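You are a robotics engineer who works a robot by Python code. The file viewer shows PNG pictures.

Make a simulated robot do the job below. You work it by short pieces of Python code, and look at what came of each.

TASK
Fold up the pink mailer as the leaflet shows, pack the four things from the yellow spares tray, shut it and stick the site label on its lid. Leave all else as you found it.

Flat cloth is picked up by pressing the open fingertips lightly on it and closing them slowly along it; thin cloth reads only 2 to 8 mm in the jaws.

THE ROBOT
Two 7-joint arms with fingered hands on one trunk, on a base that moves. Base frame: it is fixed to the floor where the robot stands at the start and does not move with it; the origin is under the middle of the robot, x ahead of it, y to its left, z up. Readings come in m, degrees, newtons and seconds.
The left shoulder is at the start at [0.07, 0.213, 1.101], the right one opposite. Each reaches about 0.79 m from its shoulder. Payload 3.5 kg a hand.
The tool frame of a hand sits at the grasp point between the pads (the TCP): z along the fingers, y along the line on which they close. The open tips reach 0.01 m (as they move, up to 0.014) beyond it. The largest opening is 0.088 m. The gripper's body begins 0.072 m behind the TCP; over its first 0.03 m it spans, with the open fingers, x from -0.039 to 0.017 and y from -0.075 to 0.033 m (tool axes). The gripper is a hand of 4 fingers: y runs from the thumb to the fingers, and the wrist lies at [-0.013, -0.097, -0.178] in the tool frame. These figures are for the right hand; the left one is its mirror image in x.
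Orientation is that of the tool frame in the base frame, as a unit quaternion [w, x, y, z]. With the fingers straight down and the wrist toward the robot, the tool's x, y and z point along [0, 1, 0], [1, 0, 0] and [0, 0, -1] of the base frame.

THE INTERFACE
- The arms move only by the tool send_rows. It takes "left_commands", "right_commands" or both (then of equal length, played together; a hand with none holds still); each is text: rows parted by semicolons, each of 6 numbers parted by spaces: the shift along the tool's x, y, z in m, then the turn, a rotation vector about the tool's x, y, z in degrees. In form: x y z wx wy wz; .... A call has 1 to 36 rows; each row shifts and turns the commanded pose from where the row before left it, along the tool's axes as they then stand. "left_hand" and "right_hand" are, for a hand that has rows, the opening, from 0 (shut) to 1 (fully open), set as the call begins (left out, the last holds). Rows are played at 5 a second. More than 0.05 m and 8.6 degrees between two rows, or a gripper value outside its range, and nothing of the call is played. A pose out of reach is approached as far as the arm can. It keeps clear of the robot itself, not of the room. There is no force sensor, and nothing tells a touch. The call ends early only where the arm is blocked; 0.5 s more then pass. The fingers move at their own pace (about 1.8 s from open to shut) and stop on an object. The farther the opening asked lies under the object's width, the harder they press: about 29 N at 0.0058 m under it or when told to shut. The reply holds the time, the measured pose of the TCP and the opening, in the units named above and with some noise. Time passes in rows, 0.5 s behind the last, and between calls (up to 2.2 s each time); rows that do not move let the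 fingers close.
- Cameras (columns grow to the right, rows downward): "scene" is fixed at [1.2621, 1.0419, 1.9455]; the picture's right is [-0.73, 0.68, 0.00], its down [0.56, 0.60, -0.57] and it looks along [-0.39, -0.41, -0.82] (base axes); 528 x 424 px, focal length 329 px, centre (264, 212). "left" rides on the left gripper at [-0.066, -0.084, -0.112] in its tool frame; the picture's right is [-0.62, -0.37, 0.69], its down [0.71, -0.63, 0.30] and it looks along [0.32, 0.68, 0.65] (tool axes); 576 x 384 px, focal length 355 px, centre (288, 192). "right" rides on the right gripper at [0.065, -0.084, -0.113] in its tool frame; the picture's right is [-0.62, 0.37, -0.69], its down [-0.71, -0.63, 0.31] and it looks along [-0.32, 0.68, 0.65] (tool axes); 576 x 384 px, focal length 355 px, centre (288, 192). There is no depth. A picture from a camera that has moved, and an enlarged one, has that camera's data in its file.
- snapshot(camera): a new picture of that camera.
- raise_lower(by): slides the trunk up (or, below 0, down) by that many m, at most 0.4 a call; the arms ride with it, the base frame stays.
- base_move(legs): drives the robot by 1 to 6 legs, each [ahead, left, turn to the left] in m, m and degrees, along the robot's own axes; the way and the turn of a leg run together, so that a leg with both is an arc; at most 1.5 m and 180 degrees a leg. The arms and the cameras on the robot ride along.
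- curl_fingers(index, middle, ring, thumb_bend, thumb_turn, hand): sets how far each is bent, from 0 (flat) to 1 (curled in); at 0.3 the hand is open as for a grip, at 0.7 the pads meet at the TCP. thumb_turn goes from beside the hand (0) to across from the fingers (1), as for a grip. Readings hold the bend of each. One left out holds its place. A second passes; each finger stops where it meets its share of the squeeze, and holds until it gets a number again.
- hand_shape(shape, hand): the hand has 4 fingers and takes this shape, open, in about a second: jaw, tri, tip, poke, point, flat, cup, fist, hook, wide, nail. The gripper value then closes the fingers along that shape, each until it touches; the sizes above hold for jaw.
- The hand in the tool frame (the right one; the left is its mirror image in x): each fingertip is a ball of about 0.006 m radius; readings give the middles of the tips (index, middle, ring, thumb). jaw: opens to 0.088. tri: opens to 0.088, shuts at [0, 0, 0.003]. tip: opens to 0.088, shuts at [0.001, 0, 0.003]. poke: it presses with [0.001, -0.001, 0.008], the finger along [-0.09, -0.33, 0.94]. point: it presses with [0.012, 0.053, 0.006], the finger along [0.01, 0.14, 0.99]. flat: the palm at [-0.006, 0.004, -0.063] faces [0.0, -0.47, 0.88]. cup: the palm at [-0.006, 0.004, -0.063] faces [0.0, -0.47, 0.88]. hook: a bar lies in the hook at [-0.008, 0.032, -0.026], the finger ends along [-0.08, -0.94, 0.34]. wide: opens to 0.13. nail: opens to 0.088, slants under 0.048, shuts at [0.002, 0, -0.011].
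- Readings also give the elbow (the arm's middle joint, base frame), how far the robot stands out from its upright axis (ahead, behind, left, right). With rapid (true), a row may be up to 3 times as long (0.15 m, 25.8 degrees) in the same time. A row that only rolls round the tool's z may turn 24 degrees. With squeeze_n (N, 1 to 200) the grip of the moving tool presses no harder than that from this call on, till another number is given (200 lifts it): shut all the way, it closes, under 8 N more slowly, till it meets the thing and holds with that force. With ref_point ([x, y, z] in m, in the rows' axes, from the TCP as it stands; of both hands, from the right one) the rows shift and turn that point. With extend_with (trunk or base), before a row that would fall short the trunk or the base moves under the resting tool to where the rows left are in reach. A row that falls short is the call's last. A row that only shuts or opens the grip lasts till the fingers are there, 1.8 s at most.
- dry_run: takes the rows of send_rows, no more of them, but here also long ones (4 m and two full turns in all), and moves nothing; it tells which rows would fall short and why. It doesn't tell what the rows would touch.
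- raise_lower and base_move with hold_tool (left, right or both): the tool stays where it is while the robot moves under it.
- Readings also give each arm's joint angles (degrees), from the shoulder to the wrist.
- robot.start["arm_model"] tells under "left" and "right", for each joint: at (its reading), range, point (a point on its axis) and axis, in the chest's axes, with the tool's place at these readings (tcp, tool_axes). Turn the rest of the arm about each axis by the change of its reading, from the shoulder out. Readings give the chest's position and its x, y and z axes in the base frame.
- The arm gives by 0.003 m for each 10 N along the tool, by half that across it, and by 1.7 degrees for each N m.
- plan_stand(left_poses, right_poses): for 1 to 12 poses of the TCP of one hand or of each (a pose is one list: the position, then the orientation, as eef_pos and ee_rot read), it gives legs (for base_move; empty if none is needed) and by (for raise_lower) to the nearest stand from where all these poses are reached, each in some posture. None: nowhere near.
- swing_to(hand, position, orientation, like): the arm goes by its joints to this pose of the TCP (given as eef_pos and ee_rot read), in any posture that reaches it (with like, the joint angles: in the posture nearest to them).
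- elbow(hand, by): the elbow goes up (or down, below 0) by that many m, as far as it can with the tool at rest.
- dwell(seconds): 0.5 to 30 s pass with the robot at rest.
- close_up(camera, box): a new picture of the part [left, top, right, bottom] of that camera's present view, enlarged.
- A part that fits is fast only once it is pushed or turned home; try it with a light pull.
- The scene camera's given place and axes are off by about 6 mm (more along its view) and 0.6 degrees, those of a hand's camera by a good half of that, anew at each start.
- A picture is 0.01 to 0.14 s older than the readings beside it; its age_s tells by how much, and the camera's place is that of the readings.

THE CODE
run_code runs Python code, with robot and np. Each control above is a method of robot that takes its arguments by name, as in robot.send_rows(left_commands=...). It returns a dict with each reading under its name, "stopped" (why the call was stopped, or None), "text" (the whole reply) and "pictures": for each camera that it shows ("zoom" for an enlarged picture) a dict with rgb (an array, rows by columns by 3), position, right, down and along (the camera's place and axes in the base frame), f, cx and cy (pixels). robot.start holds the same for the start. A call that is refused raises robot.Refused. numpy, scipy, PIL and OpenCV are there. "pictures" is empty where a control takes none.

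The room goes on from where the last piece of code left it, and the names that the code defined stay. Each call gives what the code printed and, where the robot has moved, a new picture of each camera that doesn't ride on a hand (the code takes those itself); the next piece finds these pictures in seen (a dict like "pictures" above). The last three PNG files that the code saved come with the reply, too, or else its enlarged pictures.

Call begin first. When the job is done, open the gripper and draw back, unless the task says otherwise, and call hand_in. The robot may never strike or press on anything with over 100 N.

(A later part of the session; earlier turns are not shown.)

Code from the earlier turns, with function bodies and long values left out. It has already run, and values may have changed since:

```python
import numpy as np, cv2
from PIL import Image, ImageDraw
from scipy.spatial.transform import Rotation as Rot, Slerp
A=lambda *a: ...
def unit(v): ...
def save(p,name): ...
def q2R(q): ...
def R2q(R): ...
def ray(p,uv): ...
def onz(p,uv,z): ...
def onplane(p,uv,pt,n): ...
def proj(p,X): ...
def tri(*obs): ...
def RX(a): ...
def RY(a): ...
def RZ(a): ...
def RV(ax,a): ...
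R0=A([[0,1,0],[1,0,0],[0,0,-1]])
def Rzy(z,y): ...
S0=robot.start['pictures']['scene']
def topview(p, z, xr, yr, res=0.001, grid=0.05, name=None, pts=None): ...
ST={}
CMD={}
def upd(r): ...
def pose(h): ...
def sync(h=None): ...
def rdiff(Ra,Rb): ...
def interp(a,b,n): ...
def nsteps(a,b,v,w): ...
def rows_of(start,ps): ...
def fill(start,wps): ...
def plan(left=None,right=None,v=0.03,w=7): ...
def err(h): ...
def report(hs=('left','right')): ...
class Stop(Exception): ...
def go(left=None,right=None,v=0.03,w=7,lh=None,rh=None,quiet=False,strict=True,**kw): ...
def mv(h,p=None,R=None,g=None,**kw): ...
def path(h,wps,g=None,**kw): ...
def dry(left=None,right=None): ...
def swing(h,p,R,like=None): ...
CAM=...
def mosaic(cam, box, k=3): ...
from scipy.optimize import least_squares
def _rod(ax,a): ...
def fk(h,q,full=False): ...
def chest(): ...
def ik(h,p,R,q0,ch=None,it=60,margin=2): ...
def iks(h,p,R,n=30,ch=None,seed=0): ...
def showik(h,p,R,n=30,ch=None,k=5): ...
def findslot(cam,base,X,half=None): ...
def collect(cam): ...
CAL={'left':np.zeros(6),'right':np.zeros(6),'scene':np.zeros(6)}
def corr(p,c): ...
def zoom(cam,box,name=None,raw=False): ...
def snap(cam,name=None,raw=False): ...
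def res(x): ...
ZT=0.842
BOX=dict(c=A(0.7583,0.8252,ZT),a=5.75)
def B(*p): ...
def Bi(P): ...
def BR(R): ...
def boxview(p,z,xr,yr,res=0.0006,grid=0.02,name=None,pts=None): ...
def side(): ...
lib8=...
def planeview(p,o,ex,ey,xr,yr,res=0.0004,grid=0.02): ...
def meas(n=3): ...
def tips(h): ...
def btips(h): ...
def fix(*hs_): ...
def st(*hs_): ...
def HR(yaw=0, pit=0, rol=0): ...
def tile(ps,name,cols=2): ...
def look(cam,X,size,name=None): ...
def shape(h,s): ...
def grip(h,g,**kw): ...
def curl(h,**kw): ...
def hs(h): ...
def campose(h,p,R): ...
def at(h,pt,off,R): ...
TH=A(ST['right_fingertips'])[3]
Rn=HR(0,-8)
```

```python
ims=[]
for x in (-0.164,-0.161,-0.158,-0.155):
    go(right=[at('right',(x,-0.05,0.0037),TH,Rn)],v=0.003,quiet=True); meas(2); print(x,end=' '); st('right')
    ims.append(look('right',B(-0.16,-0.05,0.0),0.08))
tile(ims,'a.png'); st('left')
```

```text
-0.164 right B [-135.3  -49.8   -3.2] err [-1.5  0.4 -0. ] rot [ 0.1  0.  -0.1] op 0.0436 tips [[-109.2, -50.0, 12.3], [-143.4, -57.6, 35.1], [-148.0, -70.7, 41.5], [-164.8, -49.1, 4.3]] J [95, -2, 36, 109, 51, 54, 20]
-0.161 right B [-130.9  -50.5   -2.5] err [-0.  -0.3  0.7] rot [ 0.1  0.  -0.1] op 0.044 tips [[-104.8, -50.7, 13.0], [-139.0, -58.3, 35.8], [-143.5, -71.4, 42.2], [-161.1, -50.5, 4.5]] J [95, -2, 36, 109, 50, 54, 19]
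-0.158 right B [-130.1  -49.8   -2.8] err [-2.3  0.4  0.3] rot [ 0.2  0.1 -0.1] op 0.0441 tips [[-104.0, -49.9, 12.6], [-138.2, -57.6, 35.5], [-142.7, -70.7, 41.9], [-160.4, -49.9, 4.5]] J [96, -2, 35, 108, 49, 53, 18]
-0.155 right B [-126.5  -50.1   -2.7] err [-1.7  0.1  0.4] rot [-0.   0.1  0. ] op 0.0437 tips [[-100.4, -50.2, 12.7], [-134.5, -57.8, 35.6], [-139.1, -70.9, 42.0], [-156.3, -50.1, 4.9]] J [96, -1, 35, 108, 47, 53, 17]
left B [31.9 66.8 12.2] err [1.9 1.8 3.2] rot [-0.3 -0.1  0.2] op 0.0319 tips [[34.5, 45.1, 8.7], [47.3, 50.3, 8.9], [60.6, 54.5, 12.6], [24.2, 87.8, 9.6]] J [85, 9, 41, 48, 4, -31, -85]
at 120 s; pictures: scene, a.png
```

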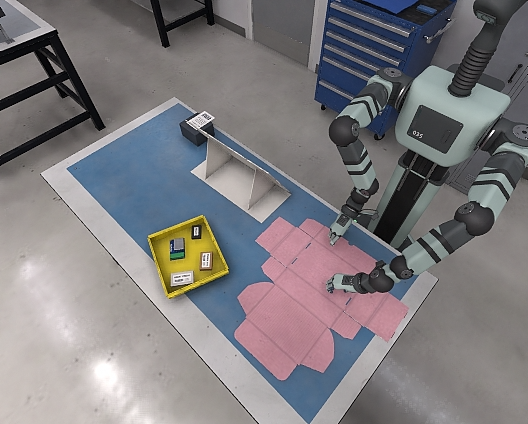

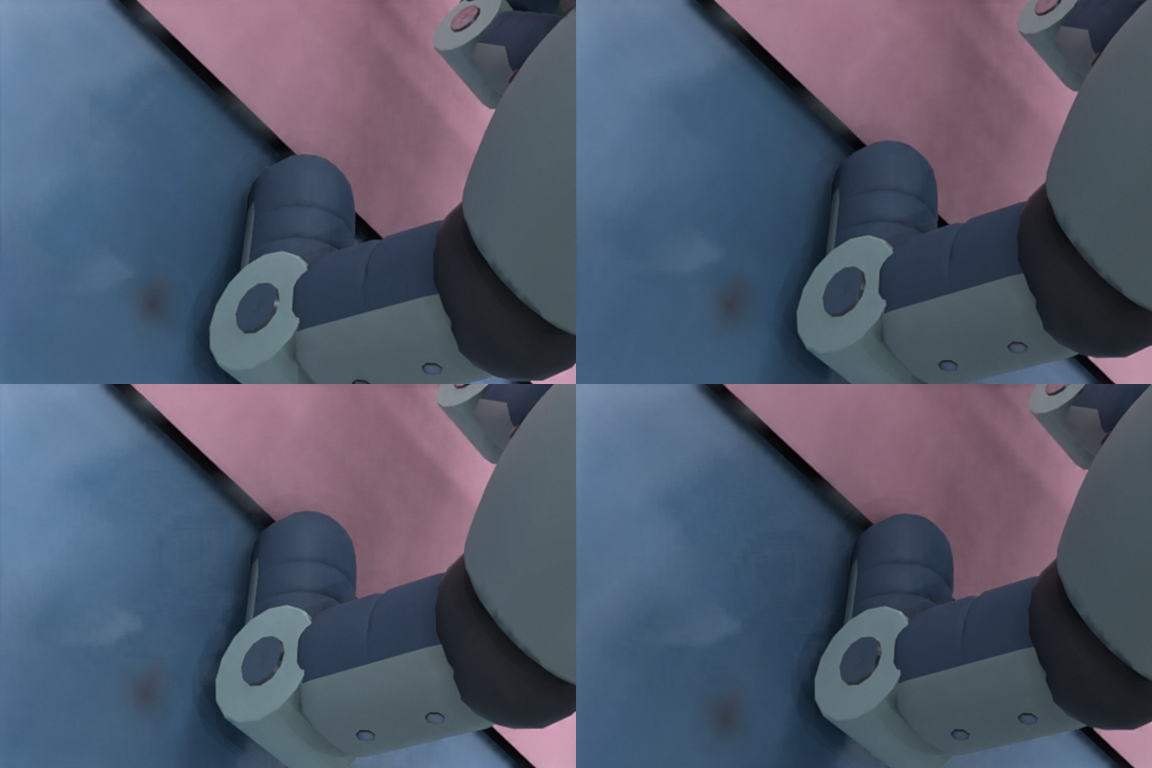

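```python
ims=[]
for x,z in ((-0.155,0.008),(-0.1545,0.014),(-0.153,0.022)):
    go(right=[at('right',(x,-0.05,z),TH,Rn)],v=0.003,quiet=True); meas(1); print(x,end=' '); st('right')
    ims.append(look('right',B(-0.16,-0.05,0.0),0.12))
ims.append(snap('right'))
tile(ims,'a.png'); st('left')
```

```text
-0.155 right B [-125.   -51.     0.9] err [-0.2 -0.8 -0.2] rot [ 0.  -0.  -0.1] op 0.0437 tips [[-99.0, -51.2, 16.4], [-133.2, -58.7, 39.2], [-137.8, -71.8, 45.7], [-154.5, -49.6, 8.1]] J [96, -1, 35, 108, 48, 53, 18]
-0.1545 right B [-125.3  -51.4    7.9] err [-0.9 -1.2  0.8] rot [ 0.   0.1 -0.1] op 0.0436 tips [[-99.1, -51.6, 23.3], [-133.3, -59.1, 46.3], [-137.9, -72.2, 52.7], [-154.3, -51.5, 15.3]] J [97, -1, 36, 109, 49, 52, 19]
-0.153 right B [-124.2  -50.3   16.3] err [-1.3 -0.1  1.2] rot [ 0.   0.1 -0.1] op 0.0436 tips [[-98.0, -50.5, 31.7], [-132.2, -58.0, 54.7], [-136.8, -71.1, 61.1], [-153.2, -50.4, 23.7]] J [99, -1, 37, 110, 50, 52, 19]
left B [30.7 66.3 11.2] err [0.7 1.3 2.2] rot [-0.1  0.1  0.3] op 0.0287 tips [[33.4, 45.1, 8.0], [48.4, 49.4, 8.0], [59.4, 54.0, 11.5], [23.4, 87.3, 8.3]] J [85, 9, 41, 48, 4, -31, -85]
at 124 s; pictures: scene, a.png
```

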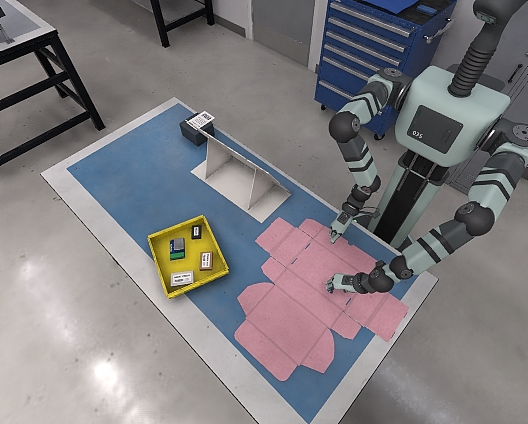

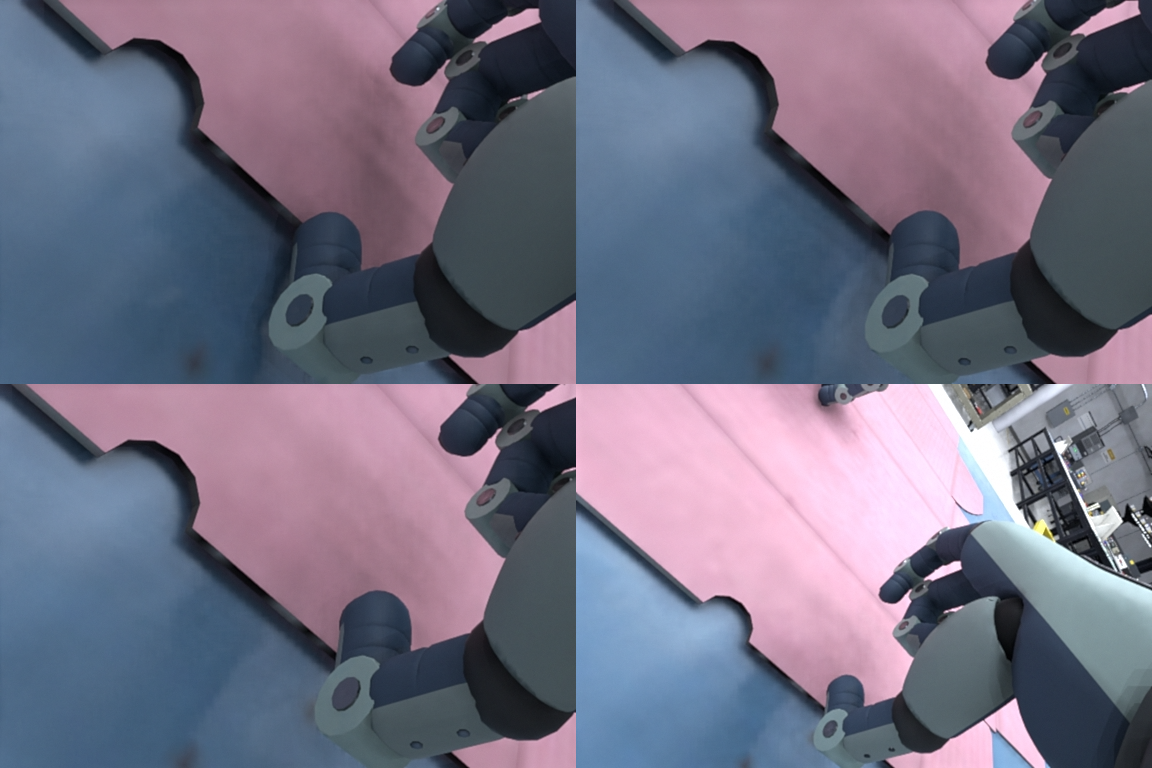

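```python
lib9=r'''
def _T(R=np.eye(3),t=(0,0,0)):
    M=np.eye(4); M[:3,:3]=R; M[:3,3]=t; return M
def _H(pt,ax,a):
    R=RV(ax,a); return _T(R,A(pt)-R@A(pt))
ZM=0.0005
def model(F=0,K=0,L=0,T=0,eFL=0,eFR=0,eKL=0,eKR=0,sL=0,sR=0,bL=0,bR=0,iL=0,iR=0,fL=0,fR=0):
    P={}
    def add(n,M,pts): P[n]=(M@np.c_[A(pts),np.full(len(pts),ZM),np.ones(len(pts))].T).T[:,:3]
    I=np.eye(4); add('base',I,[(-.079,-.122),(-.079,.122),(.079,.122),(.079,-.122)])
    MF=_H((-.079,0,ZM),(0,1,0),F); add('F',MF,[(-.079,-.12),(-.157,-.12),(-.157,-.011),(-.146,0),(-.157,.011),(-.157,.12),(-.079,.12)])
    MK=_H((.079,0,ZM),(0,-1,0),K); add('K',MK,[(.079,-.12),(.158,-.12),(.158,.12),(.079,.12)])
    ML=MK@_H((.158,0,ZM),(0,-1,0),L); add('L',ML,[(.158,-.112),(.311,-.112),(.311,.112),(.158,.112)])
    MT=ML@_H((.311,0,ZM),(0,-1,0),T); add('T',MT,[(.311,-.107),(.365,-.107),(.378,-.101),(.384,-.088),(.384,.088),(.378,.101),(.365,.107),(.311,.107)])
    for s,n,eF,eK,sw,b,i,f in((1,'L',eFL,eKL,sL,bL,iL,fL),(-1,'R',eFR,eKR,sR,bR,iR,fR)):
        ear=[(.082,.12),(.082,.194),(.139,.194),(.151,.17),(.155,.12)]
        add('eF'+n,MF@_H((0,s*.12,ZM),(s,0,0),eF),[(-x,s*y) for x,y in ear])
        add('eK'+n,MK@_H((0,s*.12,ZM),(s,0,0),eK),[(x,s*y) for x,y in ear])
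        MS=_H((0,s*.122,ZM),(s,0,0),sw); add('s'+n,MS,[(-.08,s*.122),(-.08,s*.2),(.08,s*.2),(.08,s*.122)])
        MB=MS@_H((0,s*.2,ZM),(s,0,0),b); MI=MB@_H((0,s*.207,ZM),(s,0,0),i)
        add('i'+n,MI,[(-.076,s*.207),(-.074,s*.283),(.074,s*.283),(.076,s*.207)])
        add('f'+n,ML@_H((0,s*.112,ZM),(s,0,0),f),[(.16,s*.112),(.165,s*.132),(.178,s*.148),(.2,s*.165),(.225,s*.18),(.281,s*.18),(.305,s*.112)])
        for k,x in enumerate((-.042,.042)): add('slot%s%d'%(n,k),I,[(x-.016,s*.1143),(x-.016,s*.1187),(x+.016,s*.1187),(x+.016,s*.1143)])
    return P
ANG={}
def overlay(p,name=None,k=2,gamma=1,pts=None,only=None,**ang):
    a=dict(ANG); a.update(ang); im=np.asarray(p['rgb']).astype(np.uint8)
    if gamma!=1: im=(255*(im/255.)**gamma).astype(np.uint8)
    im=Image.fromarray(cv2.resize(im,None,fx=k,fy=k,interpolation=cv2.INTER_CUBIC)); d=ImageDraw.Draw(im,'RGBA')
    for n,Q in model(**a).items():
        if only is not None and n not in only: continue
        W=B(Q)
        if ((W-p['position'])@p['along']).min()<0.02: continue
        uv=proj(p,W)*k; d.line([tuple(u) for u in uv]+[tuple(uv[0])],fill=(0,255,0,200),width=1)
    if pts is not None:
        for u in proj(p,B(A(pts)))*k: d.ellipse([u[0]-3,u[1]-3,u[0]+3,u[1]+3],outline=(255,255,0,255))
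    if name: im.save(name)
    return np.asarray(im)
def fitbox(obs,z=None,set=True):
    # obs: (picture, uv, point in the box's frame)
    def r(x):
        out=[]
        for p,uv,Q in obs:
            W=A(x[0],x[1],ZT)+RZ(x[2])@A(Q); out+=list((proj(p,W)-A(uv))*np.linalg.norm(W-p['position'])/p['f']*1000)
        return out
    s=least_squares(r,[BOX['c'][0],BOX['c'][1],BOX['a']]); print('box',s.x,'res mm',np.round(s.fun,1))
    if set: BOX['c']=A(s.x[0],s.x[1],ZT); BOX['a']=s.x[2]
def slot_obs(cam,tol=0.022):
    base=snap(cam); out=[]
    for Q in[(.042,.1165,.0015),(-.042,.1165,.0015),(.042,-.1165,.0015),(-.042,-.1165,.0015)]:
        X=B(Q); uv=proj(base,X); H,W=base['rgb'].shape[:2]
        if not(25<uv[0]<W-25 and 20<uv[1]<H-20) or np.dot(X-base['position'],base['along'])<0.03: continue
        z=look(cam,X,0.09); im=cv2.GaussianBlur(np.asarray(z['rgb']).astype(np.float32),(0,0),1.0)
        m=((im[...,2]-im[...,0])>0).astype(np.uint8)
        n,lab,sta,cen=cv2.connectedComponentsWithStats(m); e=proj(z,X); best=None
        dist=np.linalg.norm(A(z['position'])-X); exp=z['f']**2*0.03*0.004/dist**2
        for i in range(1,n):
            x,y,ww,hh,ar=sta[i]
            if x==0 or y==0 or x+ww>=m.shape[1] or y+hh>=m.shape[0] or ar<0.08*exp or ar>2.5*exp: continue
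            d=np.linalg.norm(cen[i]+0.5-e)*dist/z['f']
            if d<tol and (best is None or d<best[0]): best=(d,cen[i]+0.5)
        if best: out.append((z,best[1],Q))
    return out
'''
open('lib.py','a').write(lib9); exec(lib9)
tipw=B(-0.1545,-0.0496,0.008)
o=slot_obs('scene'); print(len(o)); fitbox(o)
print(Bi(tipw))
overlay(zoom('scene',[225,205,420,390]),'a.png')
overlay(snap('right'),'b.png')
```

```text
3
box [0.763  0.8258 6.8431] res mm [-0.1 -0.1 -0.   0.2  0.1 -0.2]
[-0.1601 -0.0466  0.008 ]
at 124 s; pictures: a.png, b.png
```

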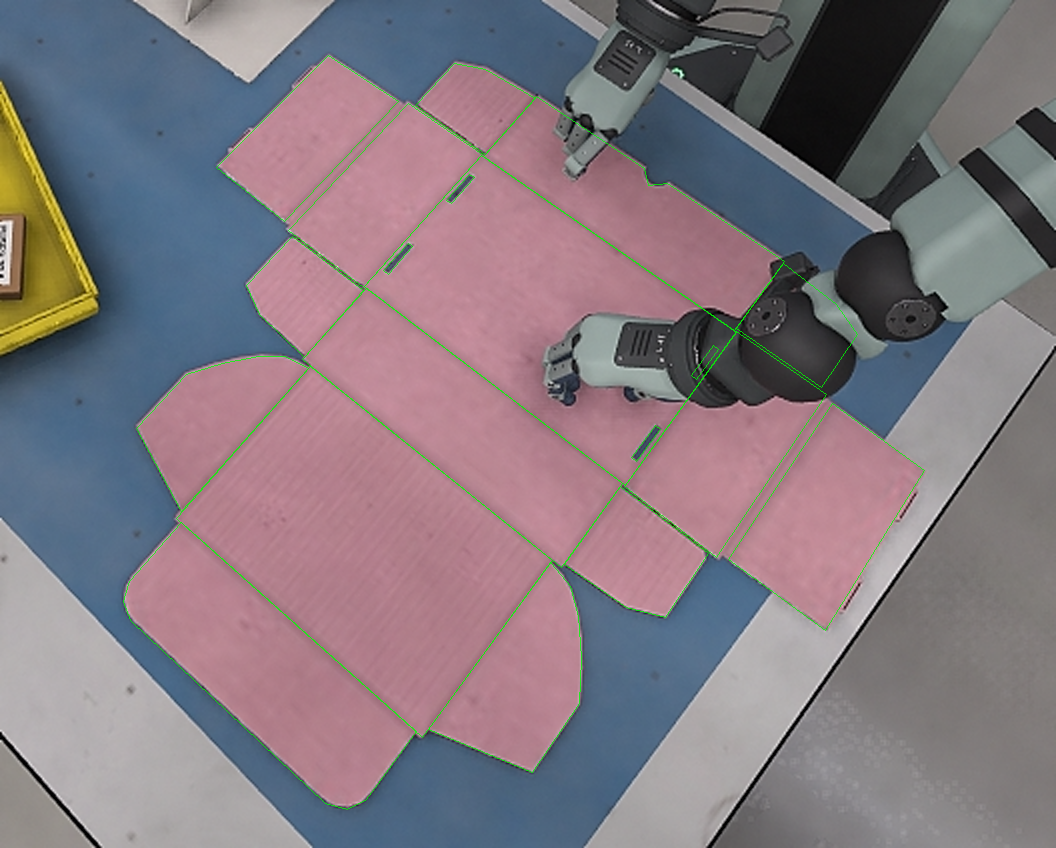

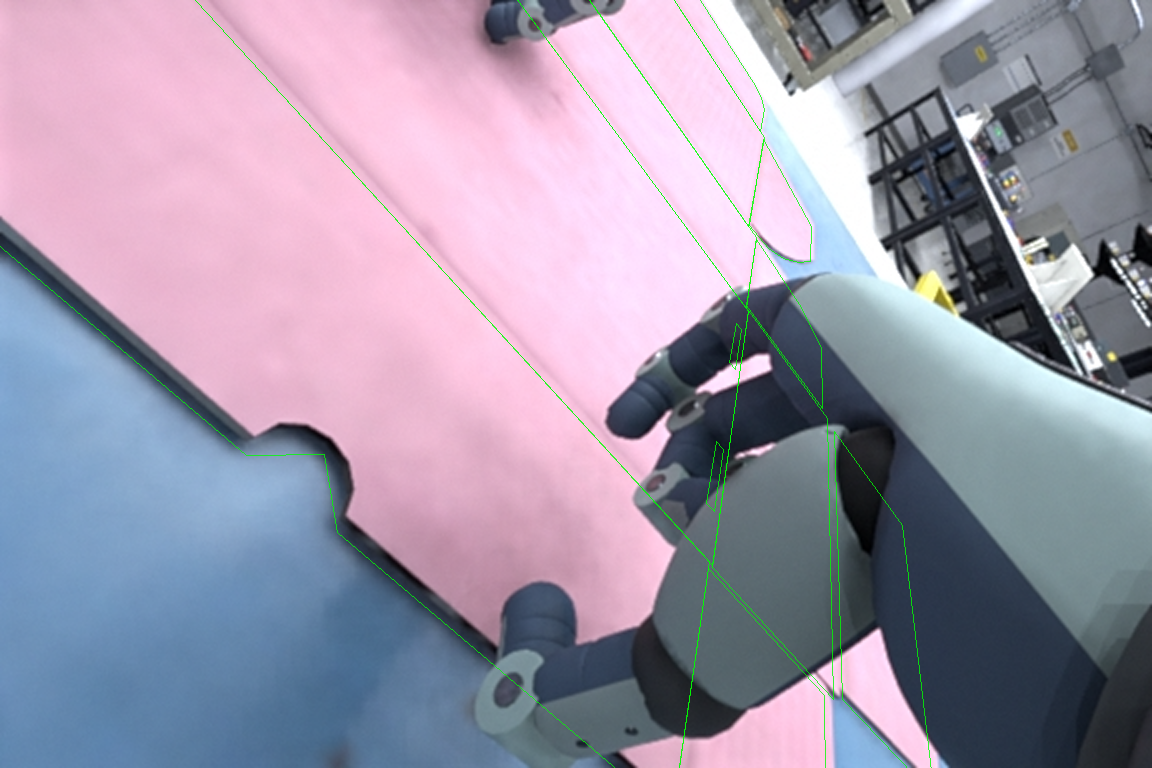

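```python
go(right=[(B(-0.14,-0.05,0.05),None)],left=[(B(0.03,0.065,0.03),None)],quiet=True)
shape('right','jaw'); grip('right',0.6); meas(2); hs('right')
TH=A(ST['right_fingertips'])[3]; Rn=HR(0,-15)
go(left=[(B(0.035,0.02,0.03),HR(-80))],right=[at('right',(-0.168,-0.035,0.025),TH,Rn)],lh=0.6); fix('left','right')
mv('left',B(0.035,0.02,0.008),v=0.005,quiet=True)
for z in (0.008,0.005,0.003,0.002):
    go(right=[at('right',(-0.168,-0.035,z),TH,Rn)],v=0.005,quiet=True); meas(2); print(z,end=' '); st('right')
st('left')
look('right',B(-0.16,-0.035,0.0),0.12,'a.png')
```

```text
right jaw 0.054 [0.46, 0.46, 0.46, 0.45, 0.99] [[5.3, 31.9, 2.8], [-8.8, 31.6, 2.2], [-23.1, 32.6, -0.3], [-0.1, -33.0, 2.6]]
left pos [0.7961 0.8501 0.873 ] err mm [0.7 0.3 1. ] rot [-0.3  0.3  0.3] open 0.0538 J [83, -1, 39, 32, 3, -44, -86]
right pos [0.6301 0.7743 0.8788] err mm [-1.2 -0.5  0.7] rot [ 0.1  0.2 -0.1] open 0.054 J [97, -6, 40, 114, 69, 59, 37]
0.008 right B [-136.9  -33.6   19. ] err [-0.1  1.3 -0.1] rot [ 0.1 -0.3  0.3] op 0.054 tips [[-105.4, -28.1, 24.7], [-105.8, -42.2, 25.2], [-105.4, -56.5, 27.8], [-168.1, -33.8, 7.7]] J [94, -7, 37, 110, 65, 61, 34]
0.005 right B [-137.   -34.3   16.2] err [-0.2  0.6  0.1] rot [ 0.1 -0.3  0.3] op 0.0516 tips [[-105.5, -28.8, 21.9], [-105.9, -42.9, 22.4], [-105.5, -57.2, 25.1], [-168.3, -34.4, 5.0]] J [94, -7, 37, 110, 64, 61, 34]
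0.003 right B [-136.9  -34.7   17. ] err [-0.1  0.2  2.9] rot [ 0.2 -0.2  0.3] op 0.0527 tips [[-105.4, -29.2, 22.6], [-105.8, -43.3, 23.1], [-105.4, -57.7, 25.7], [-167.7, -34.7, 6.5]] J [94, -7, 37, 110, 64, 61, 33]
0.002 right B [-136.5  -34.1   17. ] err [0.3 0.8 3.9] rot [ 0.2 -0.1  0.3] op 0.0592 tips [[-105.0, -28.6, 22.7], [-105.3, -42.7, 23.1], [-105.0, -57.1, 25.7], [-167.5, -34.3, 5.3]] J [94, -6, 37, 110, 63, 61, 33]
left B [35.6 19.7 10.7] err [ 0.6 -0.3  2.7] rot [-0.  -0.3 -0.3] op 0.0573 tips [[35.9, -12.2, 8.2], [50.1, -11.0, 8.0], [63.5, -8.2, 10.9], [30.4, 52.5, 7.6]] J [72, -8, 36, 10, -1, -54, -85]
at 141 s; pictures: scene, a.png
```

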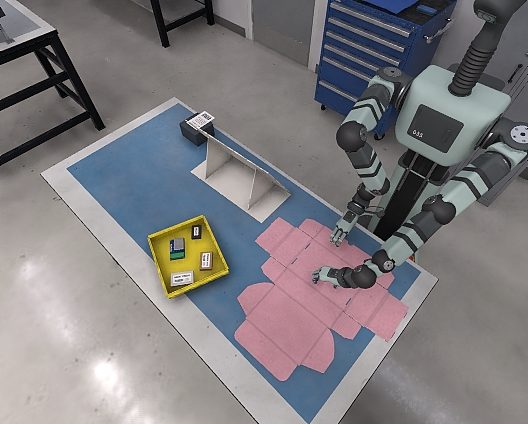

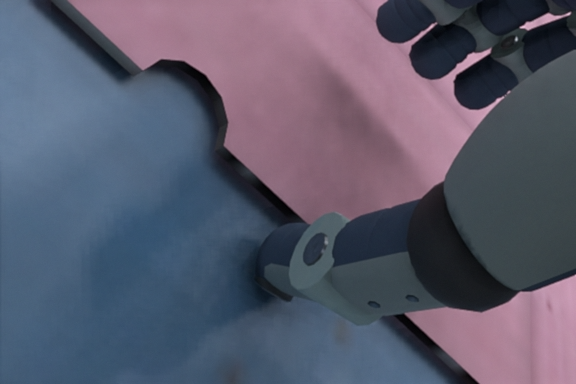

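```python
go(right=[at('right',(-0.168,-0.035,0.005),TH,Rn)],v=0.005,quiet=True)
go(right=[at('right',(-0.159,-0.035,0.005),TH,Rn),at('right',(-0.155,-0.035,0.011),TH,Rn),at('right',(-0.150,-0.035,0.025),TH,Rn)],v=0.004,quiet=True)
st()
look('right',B(-0.16,-0.035,0.0),0.14,'a.png'); overlay(snap('right'),'b.png')
```

```text
left B [35.2 18.4  9.7] err [ 0.2 -1.6  1.7] rot [-0.4 -0.4 -0.3] op 0.0514 tips [[35.8, -13.8, 6.3], [49.1, -11.8, 6.8], [63.6, -9.6, 9.5], [30.2, 49.4, 7.5]] J [72, -7, 36, 10, -1, -54, -85]
right B [-119.5  -35.2   36.7] err [-0.7 -0.3  0.6] rot [ 0.1 -0.5  0.4] op 0.055 tips [[-88.1, -29.7, 42.5], [-88.4, -43.8, 43.0], [-88.0, -58.1, 45.7], [-150.5, -35.4, 24.9]] J [99, -6, 37, 110, 59, 58, 29]
at 145 s; pictures: scene, a.png, b.png
```

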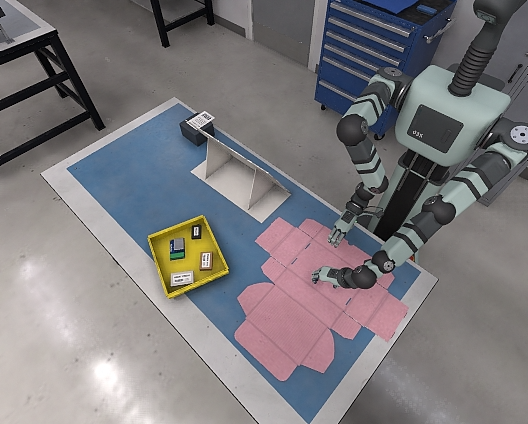

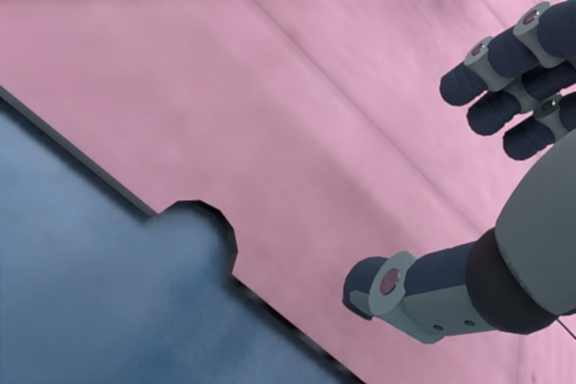

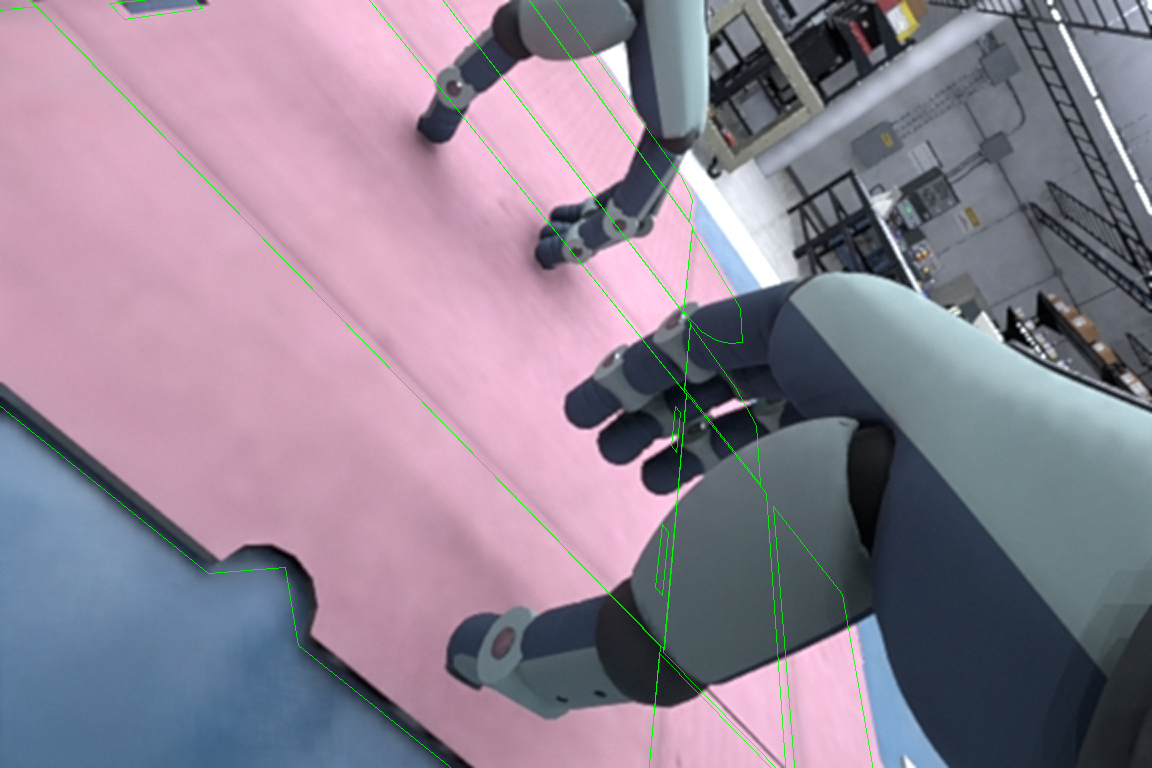

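```python
go(right=[(B(-0.10,-0.10,0.08),None)],left=[(B(0.0,0.06,0.06),None)],quiet=True)
fitbox(slot_obs('scene'))
ST0=corr(S0,CAL['scene'])
topview(ST0,0.84,(0.42,1.32),(0.35,1.25),res=0.0008,grid=0.05,name='a.png')
```

```text
box [0.763  0.8258 6.7775] res mm [-0.2  0.1 -0.1 -0.2 -0.1  0.3  0.3 -0.2]
at 146 s; pictures: scene, a.png
```

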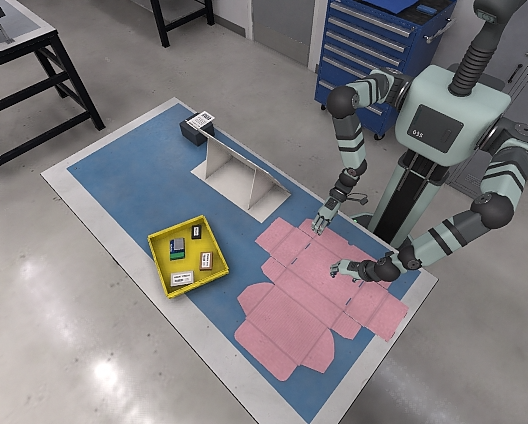

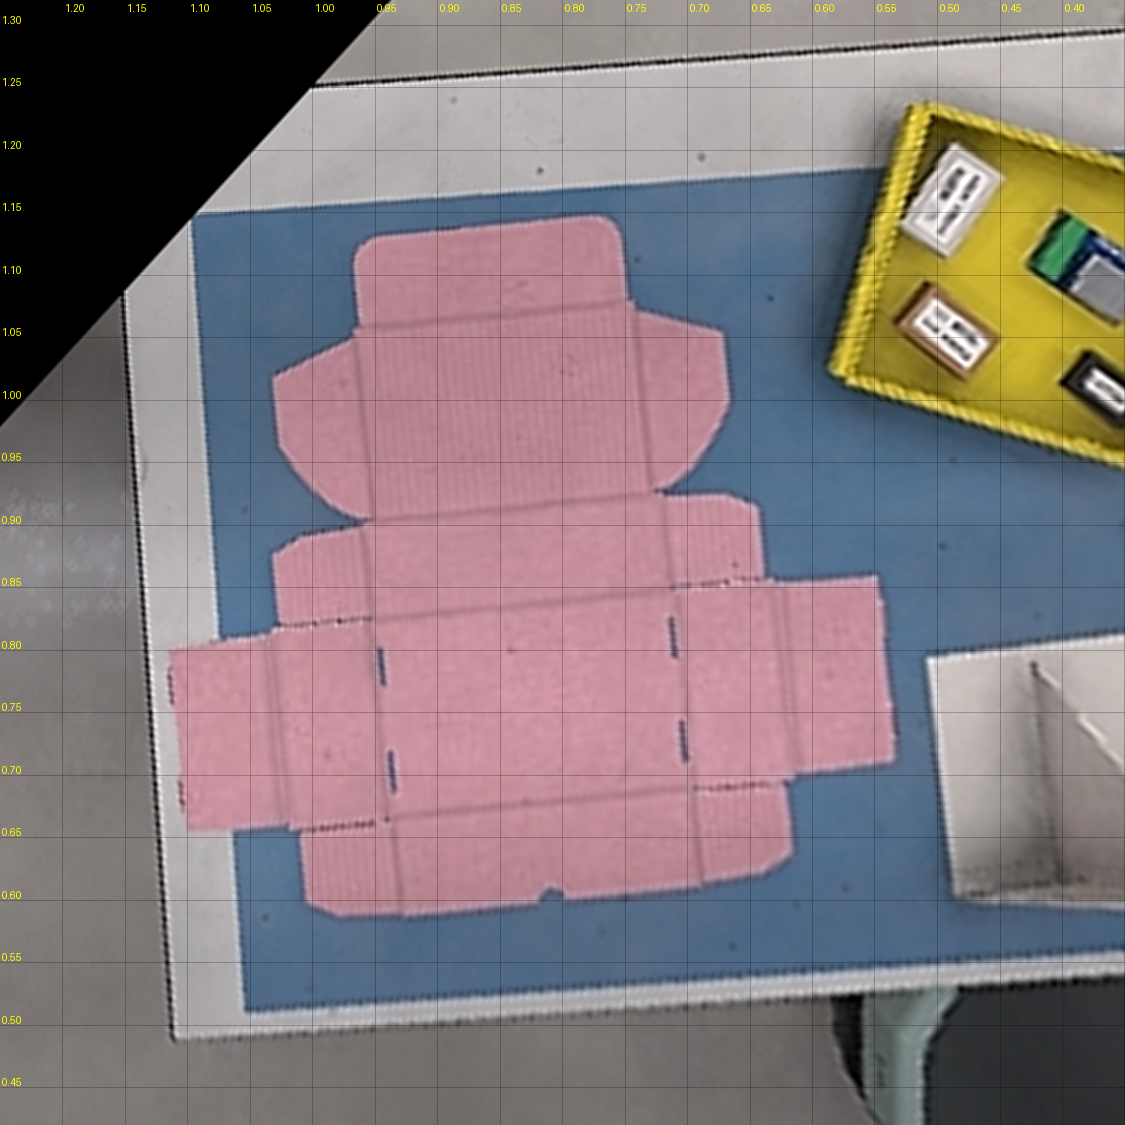

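```python
lib10=r'''
TC=A(0.488,1.111,ZT); TA=3.7
def Tb(*p): return TC+A(*p)@RZ(TA).T
def Ti(P): return (A(P)-TC)@RZ(TA)
def carry(c,a,hands=('left','right'),v=0.01,**kw):
    # move the hands rigidly with the box to the centre c, heading a
    c=A(c[0],c[1],ZT); D=RZ(a-BOX['a'])
    r=go(**{h:[(c+D@(CMD[h][0]-BOX['c']),D@CMD[h][1])] for h in hands},v=v,w=3,quiet=True,**kw)
    BOX['c']=c; BOX['a']=a; return r
'''
open('lib.py','a').write(lib10); exec(lib10)
print(Ti(BOX['c']))
go(left=[(B(0.0,0.075,0.03),HR(-50))],right=[(B(0.0,-0.075,0.03),HR(50))],lh=0.5,rh=0.5); fix('left','right')
go(left=[(B(0.0,0.075,0.0095),None)],right=[(B(0.0,-0.075,0.009),None)],v=0.006,quiet=True); meas(2); st()
c0=Ti(BOX['c'])
carry(Tb(c0[0]-0.04,c0[1]+0.015,0),6.0); st()
print(BOX); fitbox(slot_obs('scene')+slot_obs('left')+slot_obs('right'),set=False)
overlay(zoom('scene',[225,190,440,390]),'a.png')
```

```text
[ 0.256  -0.3023  0.    ]
left pos [0.7531 0.9006 0.8698] err mm [-1.   0.3 -2.2] rot [-0.1  0.2 -0.4] open 0.044 J [95, 16, 39, 76, 7, -3, -68]
right pos [0.7716 0.7529 0.8697] err mm [-0.2  1.5 -2.3] rot [-0.1 -0.3  0.2] open 0.0438 J [101, 0, 2, 71, -27, -5, -44]
left B [ 2.2 75.6 10.8] err [2.2 0.6 1.3] rot [-0.1  0.2 -0. ] op 0.0438 tips [[16.6, 51.4, 7.4], [26.7, 59.4, 7.6], [38.9, 67.4, 10.7], [-16.9, 97.5, 8.1]] J [92, 15, 39, 72, 6, -3, -68]
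right B [  0.8 -76.1  13.5] err [ 0.8 -1.1  4.5] rot [-0.1 -0.3  0.1] op 0.0438 tips [[14.6, -51.0, 10.0], [25.0, -60.4, 11.3], [36.9, -68.8, 13.3], [-16.4, -97.8, 11.3]] J [98, 0, 2, 68, -27, -5, -44]
left B [ 0.1 74.4 11.5] err [ 0.1 -0.6  2. ] rot [-0.3 -0.2  0.4] op 0.0441 tips [[14.7, 50.3, 8.3], [24.8, 58.3, 8.6], [36.9, 66.4, 11.7], [-19.2, 96.0, 8.6]] J [95, 20, 36, 85, 3, 4, -70]
right B [  0.7 -73.8  12.5] err [0.7 1.2 3.5] rot [0.3 0.  0.3] op 0.0438 tips [[14.4, -48.7, 9.1], [24.9, -58.0, 10.4], [36.7, -66.4, 12.2], [-16.5, -95.6, 10.3]] J [102, -2, 2, 81, -26, 4, -46]
{'c': array([0.7221, 0.8382, 0.842 ]), 'a': 6.0}
box [0.7221 0.8382 6.    ] res mm []
at 155 s; pictures: scene, a.png
```

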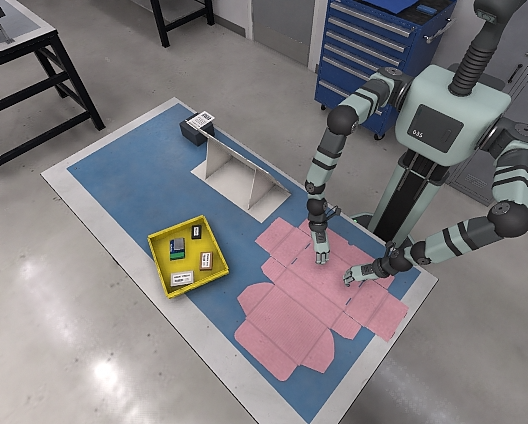

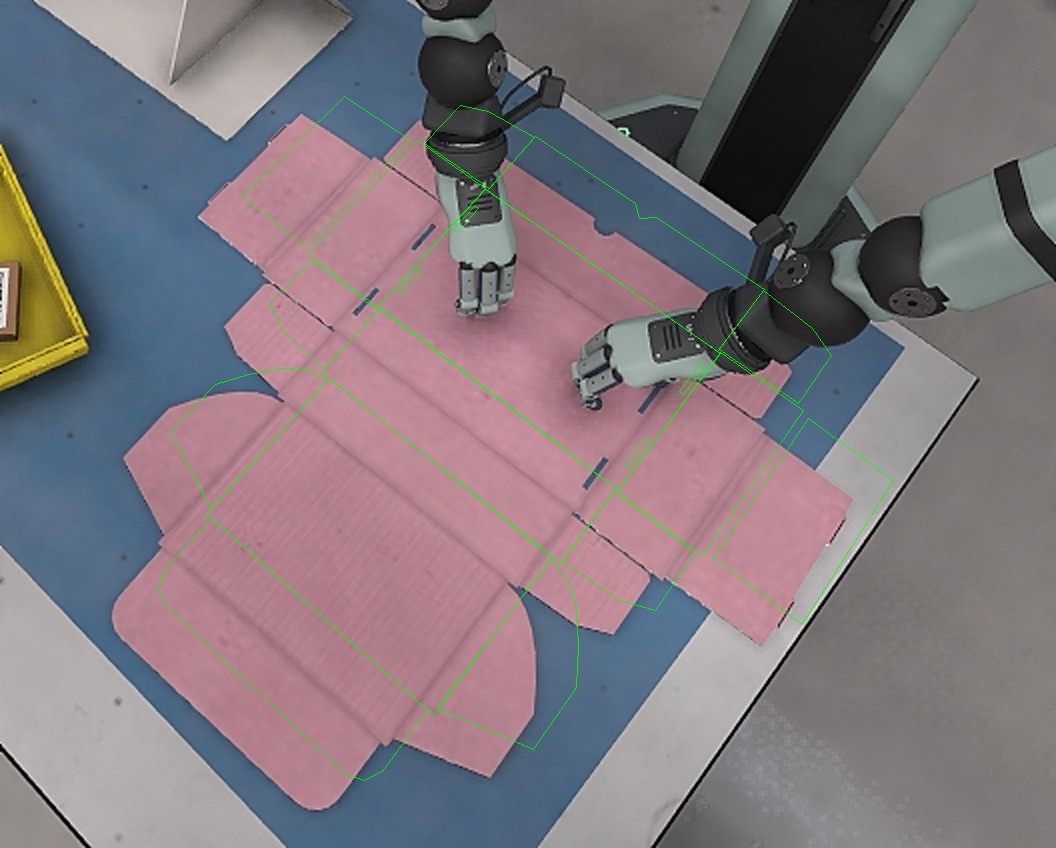

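```python
go(left=[(CMD['left'][0]+A(0,0,0.04),None)],right=[(CMD['right'][0]+A(0,0,0.04),None)],quiet=True)
BOX['c']=A(0.763,0.8258,ZT); BOX['a']=6.78
fitbox(slot_obs('scene'))
shape('left','poke'); shape('right','poke')
go(left=[(B(0.08,0.21,0.05),HR(-25))],right=[(B(0.08,-0.21,0.05),HR(25))]); meas(2); hs('left'); hs('right')
PK={h:A(ST[h+'_fingertips'])[0] for h in('left','right')}
go(left=[at('left',(0.092,0.204,0.025),PK['left'],HR(-25))],right=[at('right',(0.092,-0.204,0.025),PK['right'],HR(25))]); fix('left','right')
for z in (0.010,0.007,0.005):
    go(left=[at('left',(0.092,0.204,z),PK['left'],HR(-25))],right=[at('right',(0.092,-0.204,z),PK['right'],HR(25))],v=0.006,quiet=True); meas(2); st()
tile([look('left',B(0.09,0.2,0),0.1),look('right',B(0.09,-0.2,0),0.1)],'a.png')
```

```text
box [0.763  0.8259 6.768 ] res mm [-0.1  0.1 -0.1 -0.2 -0.   0.3  0.3 -0.1]
left pos [0.8197 1.0432 0.8939] err mm [ 2.  -0.6  1.9] rot [ 0.1 -0.1  0.1] open 0.0 J [96, 23, 37, 62, 11, -6, -55]
right pos [0.8674 0.6264 0.8944] err mm [ 0.2 -0.3  2.4] rot [ 0.  -0.2  0.2] open 0.0001 J [96, 11, 3, 51, -19, -14, -30]
left poke 0.0 [0.71, 0.93, 0.95, 1.0, 1.0] [[-1.8, 0.2, 2.0], [7.8, -3.0, -38.9], [20.5, -5.3, -45.8], [-5.2, -2.5, -35.0]]
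right poke 0.0001 [0.71, 0.93, 0.95, 1.0, 1.0] [[1.6, 1.8, 3.1], [-8.0, -3.2, -39.6], [-21.3, -6.0, -46.0], [5.2, -2.3, -34.1]]
left pos [0.8311 1.0424 0.8701] err mm [0.4 1.4 1.1] rot [ 0.1 -0.1  0.1] open 0.0 J [90, 19, 37, 53, 9, -10, -55]
right pos [0.878  0.629  0.8725] err mm [ 0.3 -2.8  2.4] rot [0.2 0.  0.1] open 0.0001 J [89, 11, 5, 40, -19, -18, -28]
left B [ 91.7 206.8  10.5] err [-0.9  1.1 -1.5] rot [ 0.1 -0.1  0.1] op 0.0 tips [[91.1, 205.1, 8.5], [92.2, 215.1, 49.4], [95.5, 227.6, 56.3], [87.2, 203.1, 45.5]] J [88, 18, 37, 51, 8, -9, -55]
right B [  92.  -204.5   12.3] err [ 1.   1.7 -0.8] rot [0.2 0.  0.1] op 0.0001 tips [[93.0, -202.3, 9.2], [92.5, -213.2, 51.9], [95.6, -226.4, 58.2], [87.7, -200.8, 46.4]] J [84, 10, 6, 34, -19, -19, -28]
left B [ 91.5 205.6  10. ] err [-1.1 -0.1  1. ] rot [ 0.1 -0.1  0.1] op 0.0 tips [[91.0, 203.9, 8.0], [92.0, 213.9, 48.9], [95.3, 226.4, 55.8], [87.0, 201.9, 45.0]] J [87, 18, 36, 50, 7, -9, -55]
right B [  93.6 -202.9    8.9] err [ 2.6  3.3 -1.2] rot [0.2 0.  0.1] op 0.0001 tips [[94.5, -200.7, 5.8], [94.1, -211.6, 48.5], [97.2, -224.9, 54.8], [89.3, -199.3, 43.0]] J [83, 10, 7, 32, -18, -20, -28]
left B [ 91.1 205.8   6.8] err [-1.5  0.1 -0.2] rot [ 0.1 -0.1  0.1] op 0.0 tips [[88.5, 204.0, 4.4], [91.6, 214.1, 45.7], [94.8, 226.6, 52.6], [86.7, 202.1, 41.6]] J [87, 18, 36, 50, 7, -9, -55]
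right B [  92.4 -203.4    7.7] err [ 1.3  2.8 -0.4] rot [0.2 0.  0.1] op 0.0001 tips [[93.3, -201.2, 4.6], [92.9, -212.1, 47.3], [96.0, -225.4, 53.6], [88.1, -199.8, 41.8]] J [82, 10, 7, 31, -18, -20, -28]
at 172 s; pictures: scene, a.png
```

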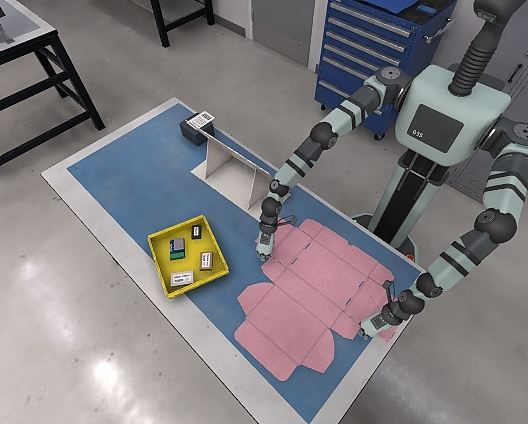

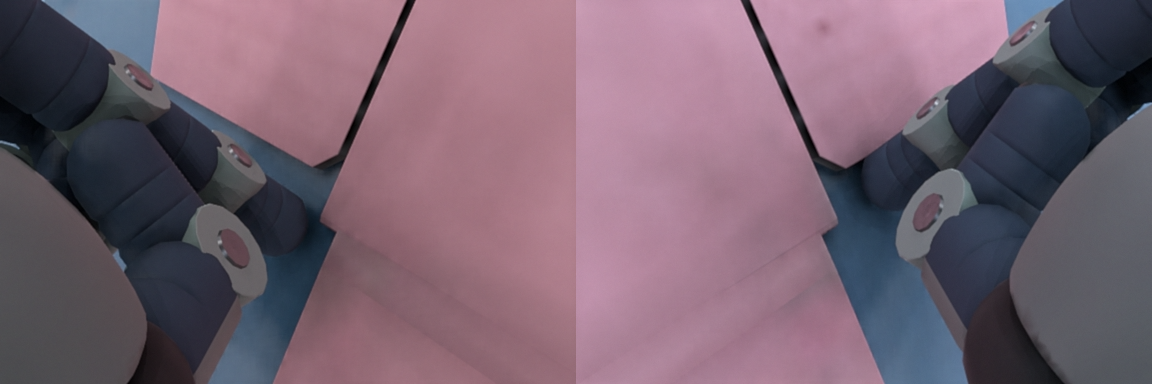

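```python
go(left=[at('left',(0.086,0.200,0.0057),PK['left'],HR(-25))],right=[at('right',(0.085,-0.201,0.0057),PK['right'],HR(25))],v=0.006,quiet=True)
c0=Ti(BOX['c'])
carry(Tb(c0[0]-0.06,c0[1]+0.04,0),5.5); st()
print(BOX); fitbox(slot_obs('scene'),set=False)
overlay(zoom('scene',[225,190,440,390]),'a.png')
```

```text
left B [ 85.9 199.2   9.4] err [-0.6 -2.5  1.7] rot [-0.1 -0.1  0.1] op 0.0 tips [[86.1, 196.6, 6.2], [86.5, 207.6, 48.3], [89.7, 220.1, 55.2], [81.9, 195.0, 44.2]] J [94, 31, 34, 74, 5, 1, -60]
right B [  84.9 -199.2    9.8] err [0.8 4.1 1. ] rot [-0.3 -0.1  0.3] op 0.0001 tips [[86.4, -196.4, 7.0], [85.4, -207.5, 49.4], [88.5, -220.7, 55.9], [80.5, -195.2, 43.9]] J [100, 6, 3, 72, -15, 4, -30]
{'c': array([0.7005, 0.8619, 0.842 ]), 'a': 5.5}
box [0.709  0.8505 4.966 ] res mm [-0.2  0.1 -0.1 -0.3 -0.   0.4  0.3 -0.1]
at 175 s; pictures: scene, a.png
```

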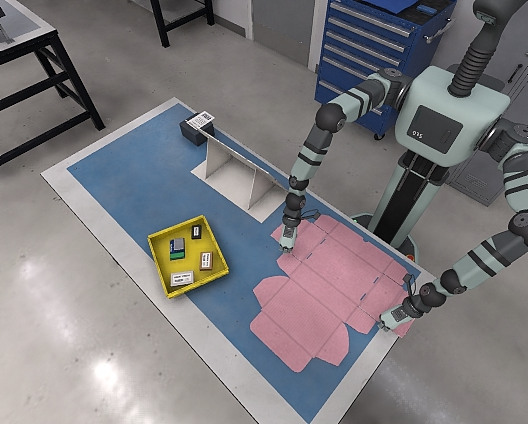

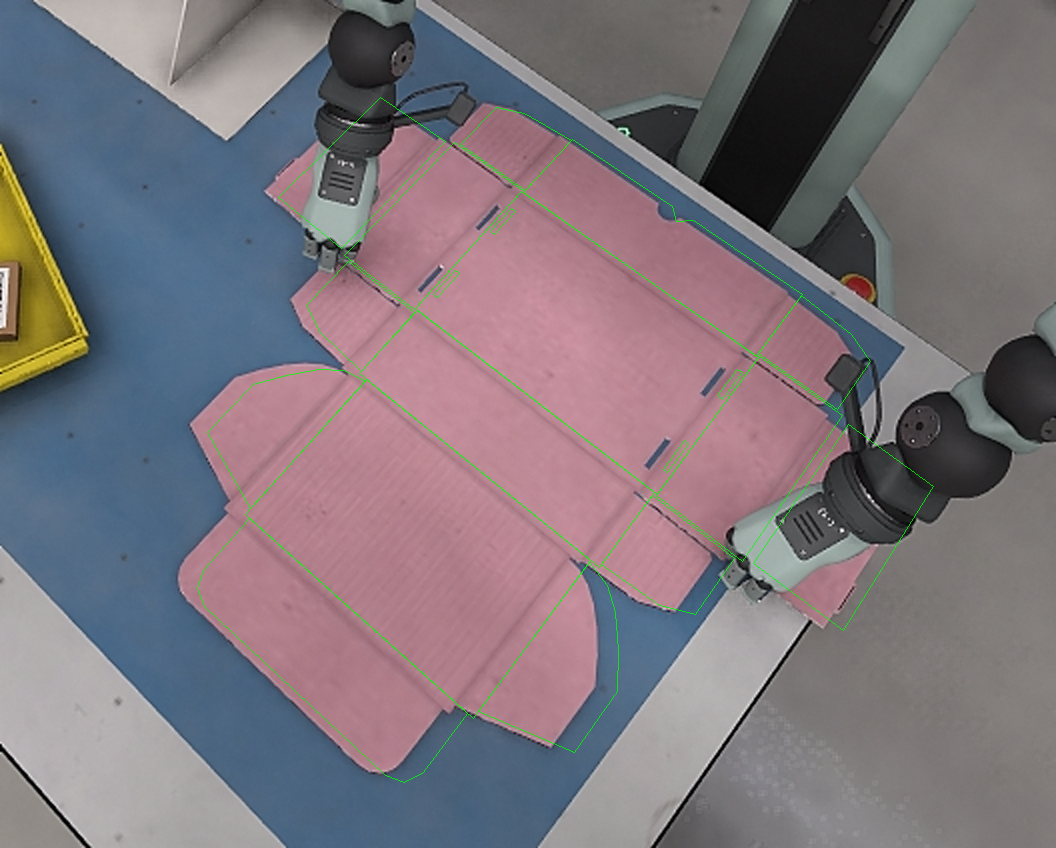

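```python
fitbox(slot_obs('scene')); meas(2); st()
tile([look('left',B(0.08,0.2,0),0.1),look('right',B(0.08,-0.2,0),0.1)],'a.png')
```

```text
box [0.709  0.8505 4.9744] res mm [-0.2  0.1 -0.1 -0.3 -0.1  0.4  0.4 -0.2]
left B [ 76.4 213.3   6.9] err [-0.9 -1.3 -0.8] rot [-0.1  0.1  0.1] op 0.0 tips [[72.9, 211.8, 4.6], [77.0, 221.7, 45.8], [80.1, 234.2, 52.7], [71.4, 209.6, 41.6]] J [94, 31, 34, 74, 5, 1, -60]
right B [  78.5 -186.6    8.9] err [0.1 3.7 0. ] rot [-0.3  0.   0.3] op 0.0001 tips [[76.2, -184.7, 6.6], [79.2, -195.0, 48.5], [82.5, -208.1, 55.0], [74.2, -182.7, 42.9]] J [100, 6, 3, 72, -15, 4, -30]
at 176 s; pictures: scene, a.png
```

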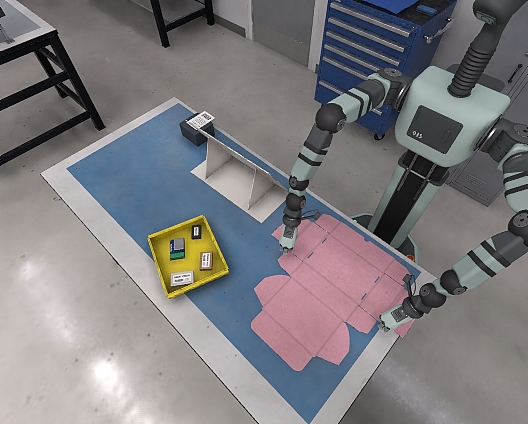

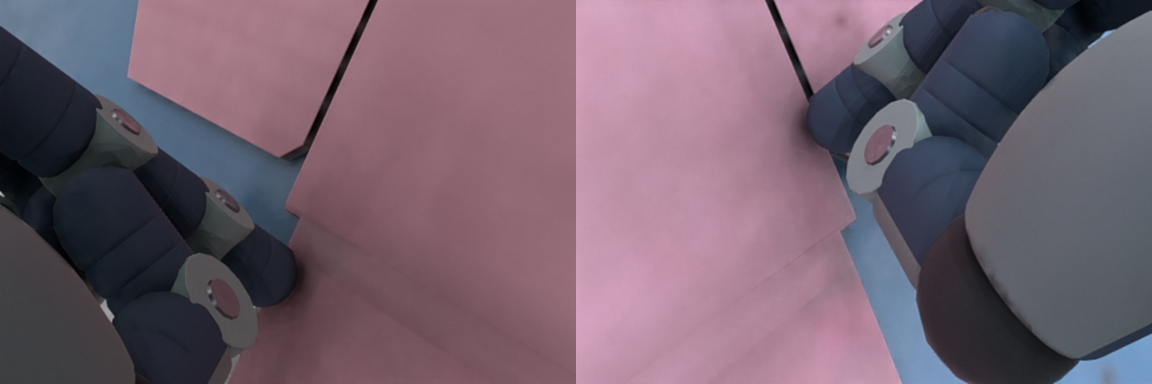

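```python
pl=snap('left'); pr=snap('right')
tile([overlay(pl,pts=Bi(tips('left'))),overlay(pr,pts=Bi(tips('right')))],'a.png',1)
print(ST['robot x, y, heading'],ST['chest position']); hs('left'); hs('right')
```

```text
[0.1769, 0.794, 4.7] [0.1835, 0.7928, 1.2496]
left poke 0.0 [0.71, 0.93, 0.95, 1.0, 1.0] [[-2.8, -2.6, 2.3], [7.8, -3.0, -38.9], [20.5, -5.3, -45.8], [-5.5, -3.1, -34.7]]
right poke 0.0001 [0.73, 0.93, 0.95, 1.0, 1.0] [[2.8, -1.2, 2.2], [-8.0, -3.2, -39.6], [-21.3, -6.0, -46.0], [5.2, -2.3, -34.1]]
at 176 s; pictures: a.png
```

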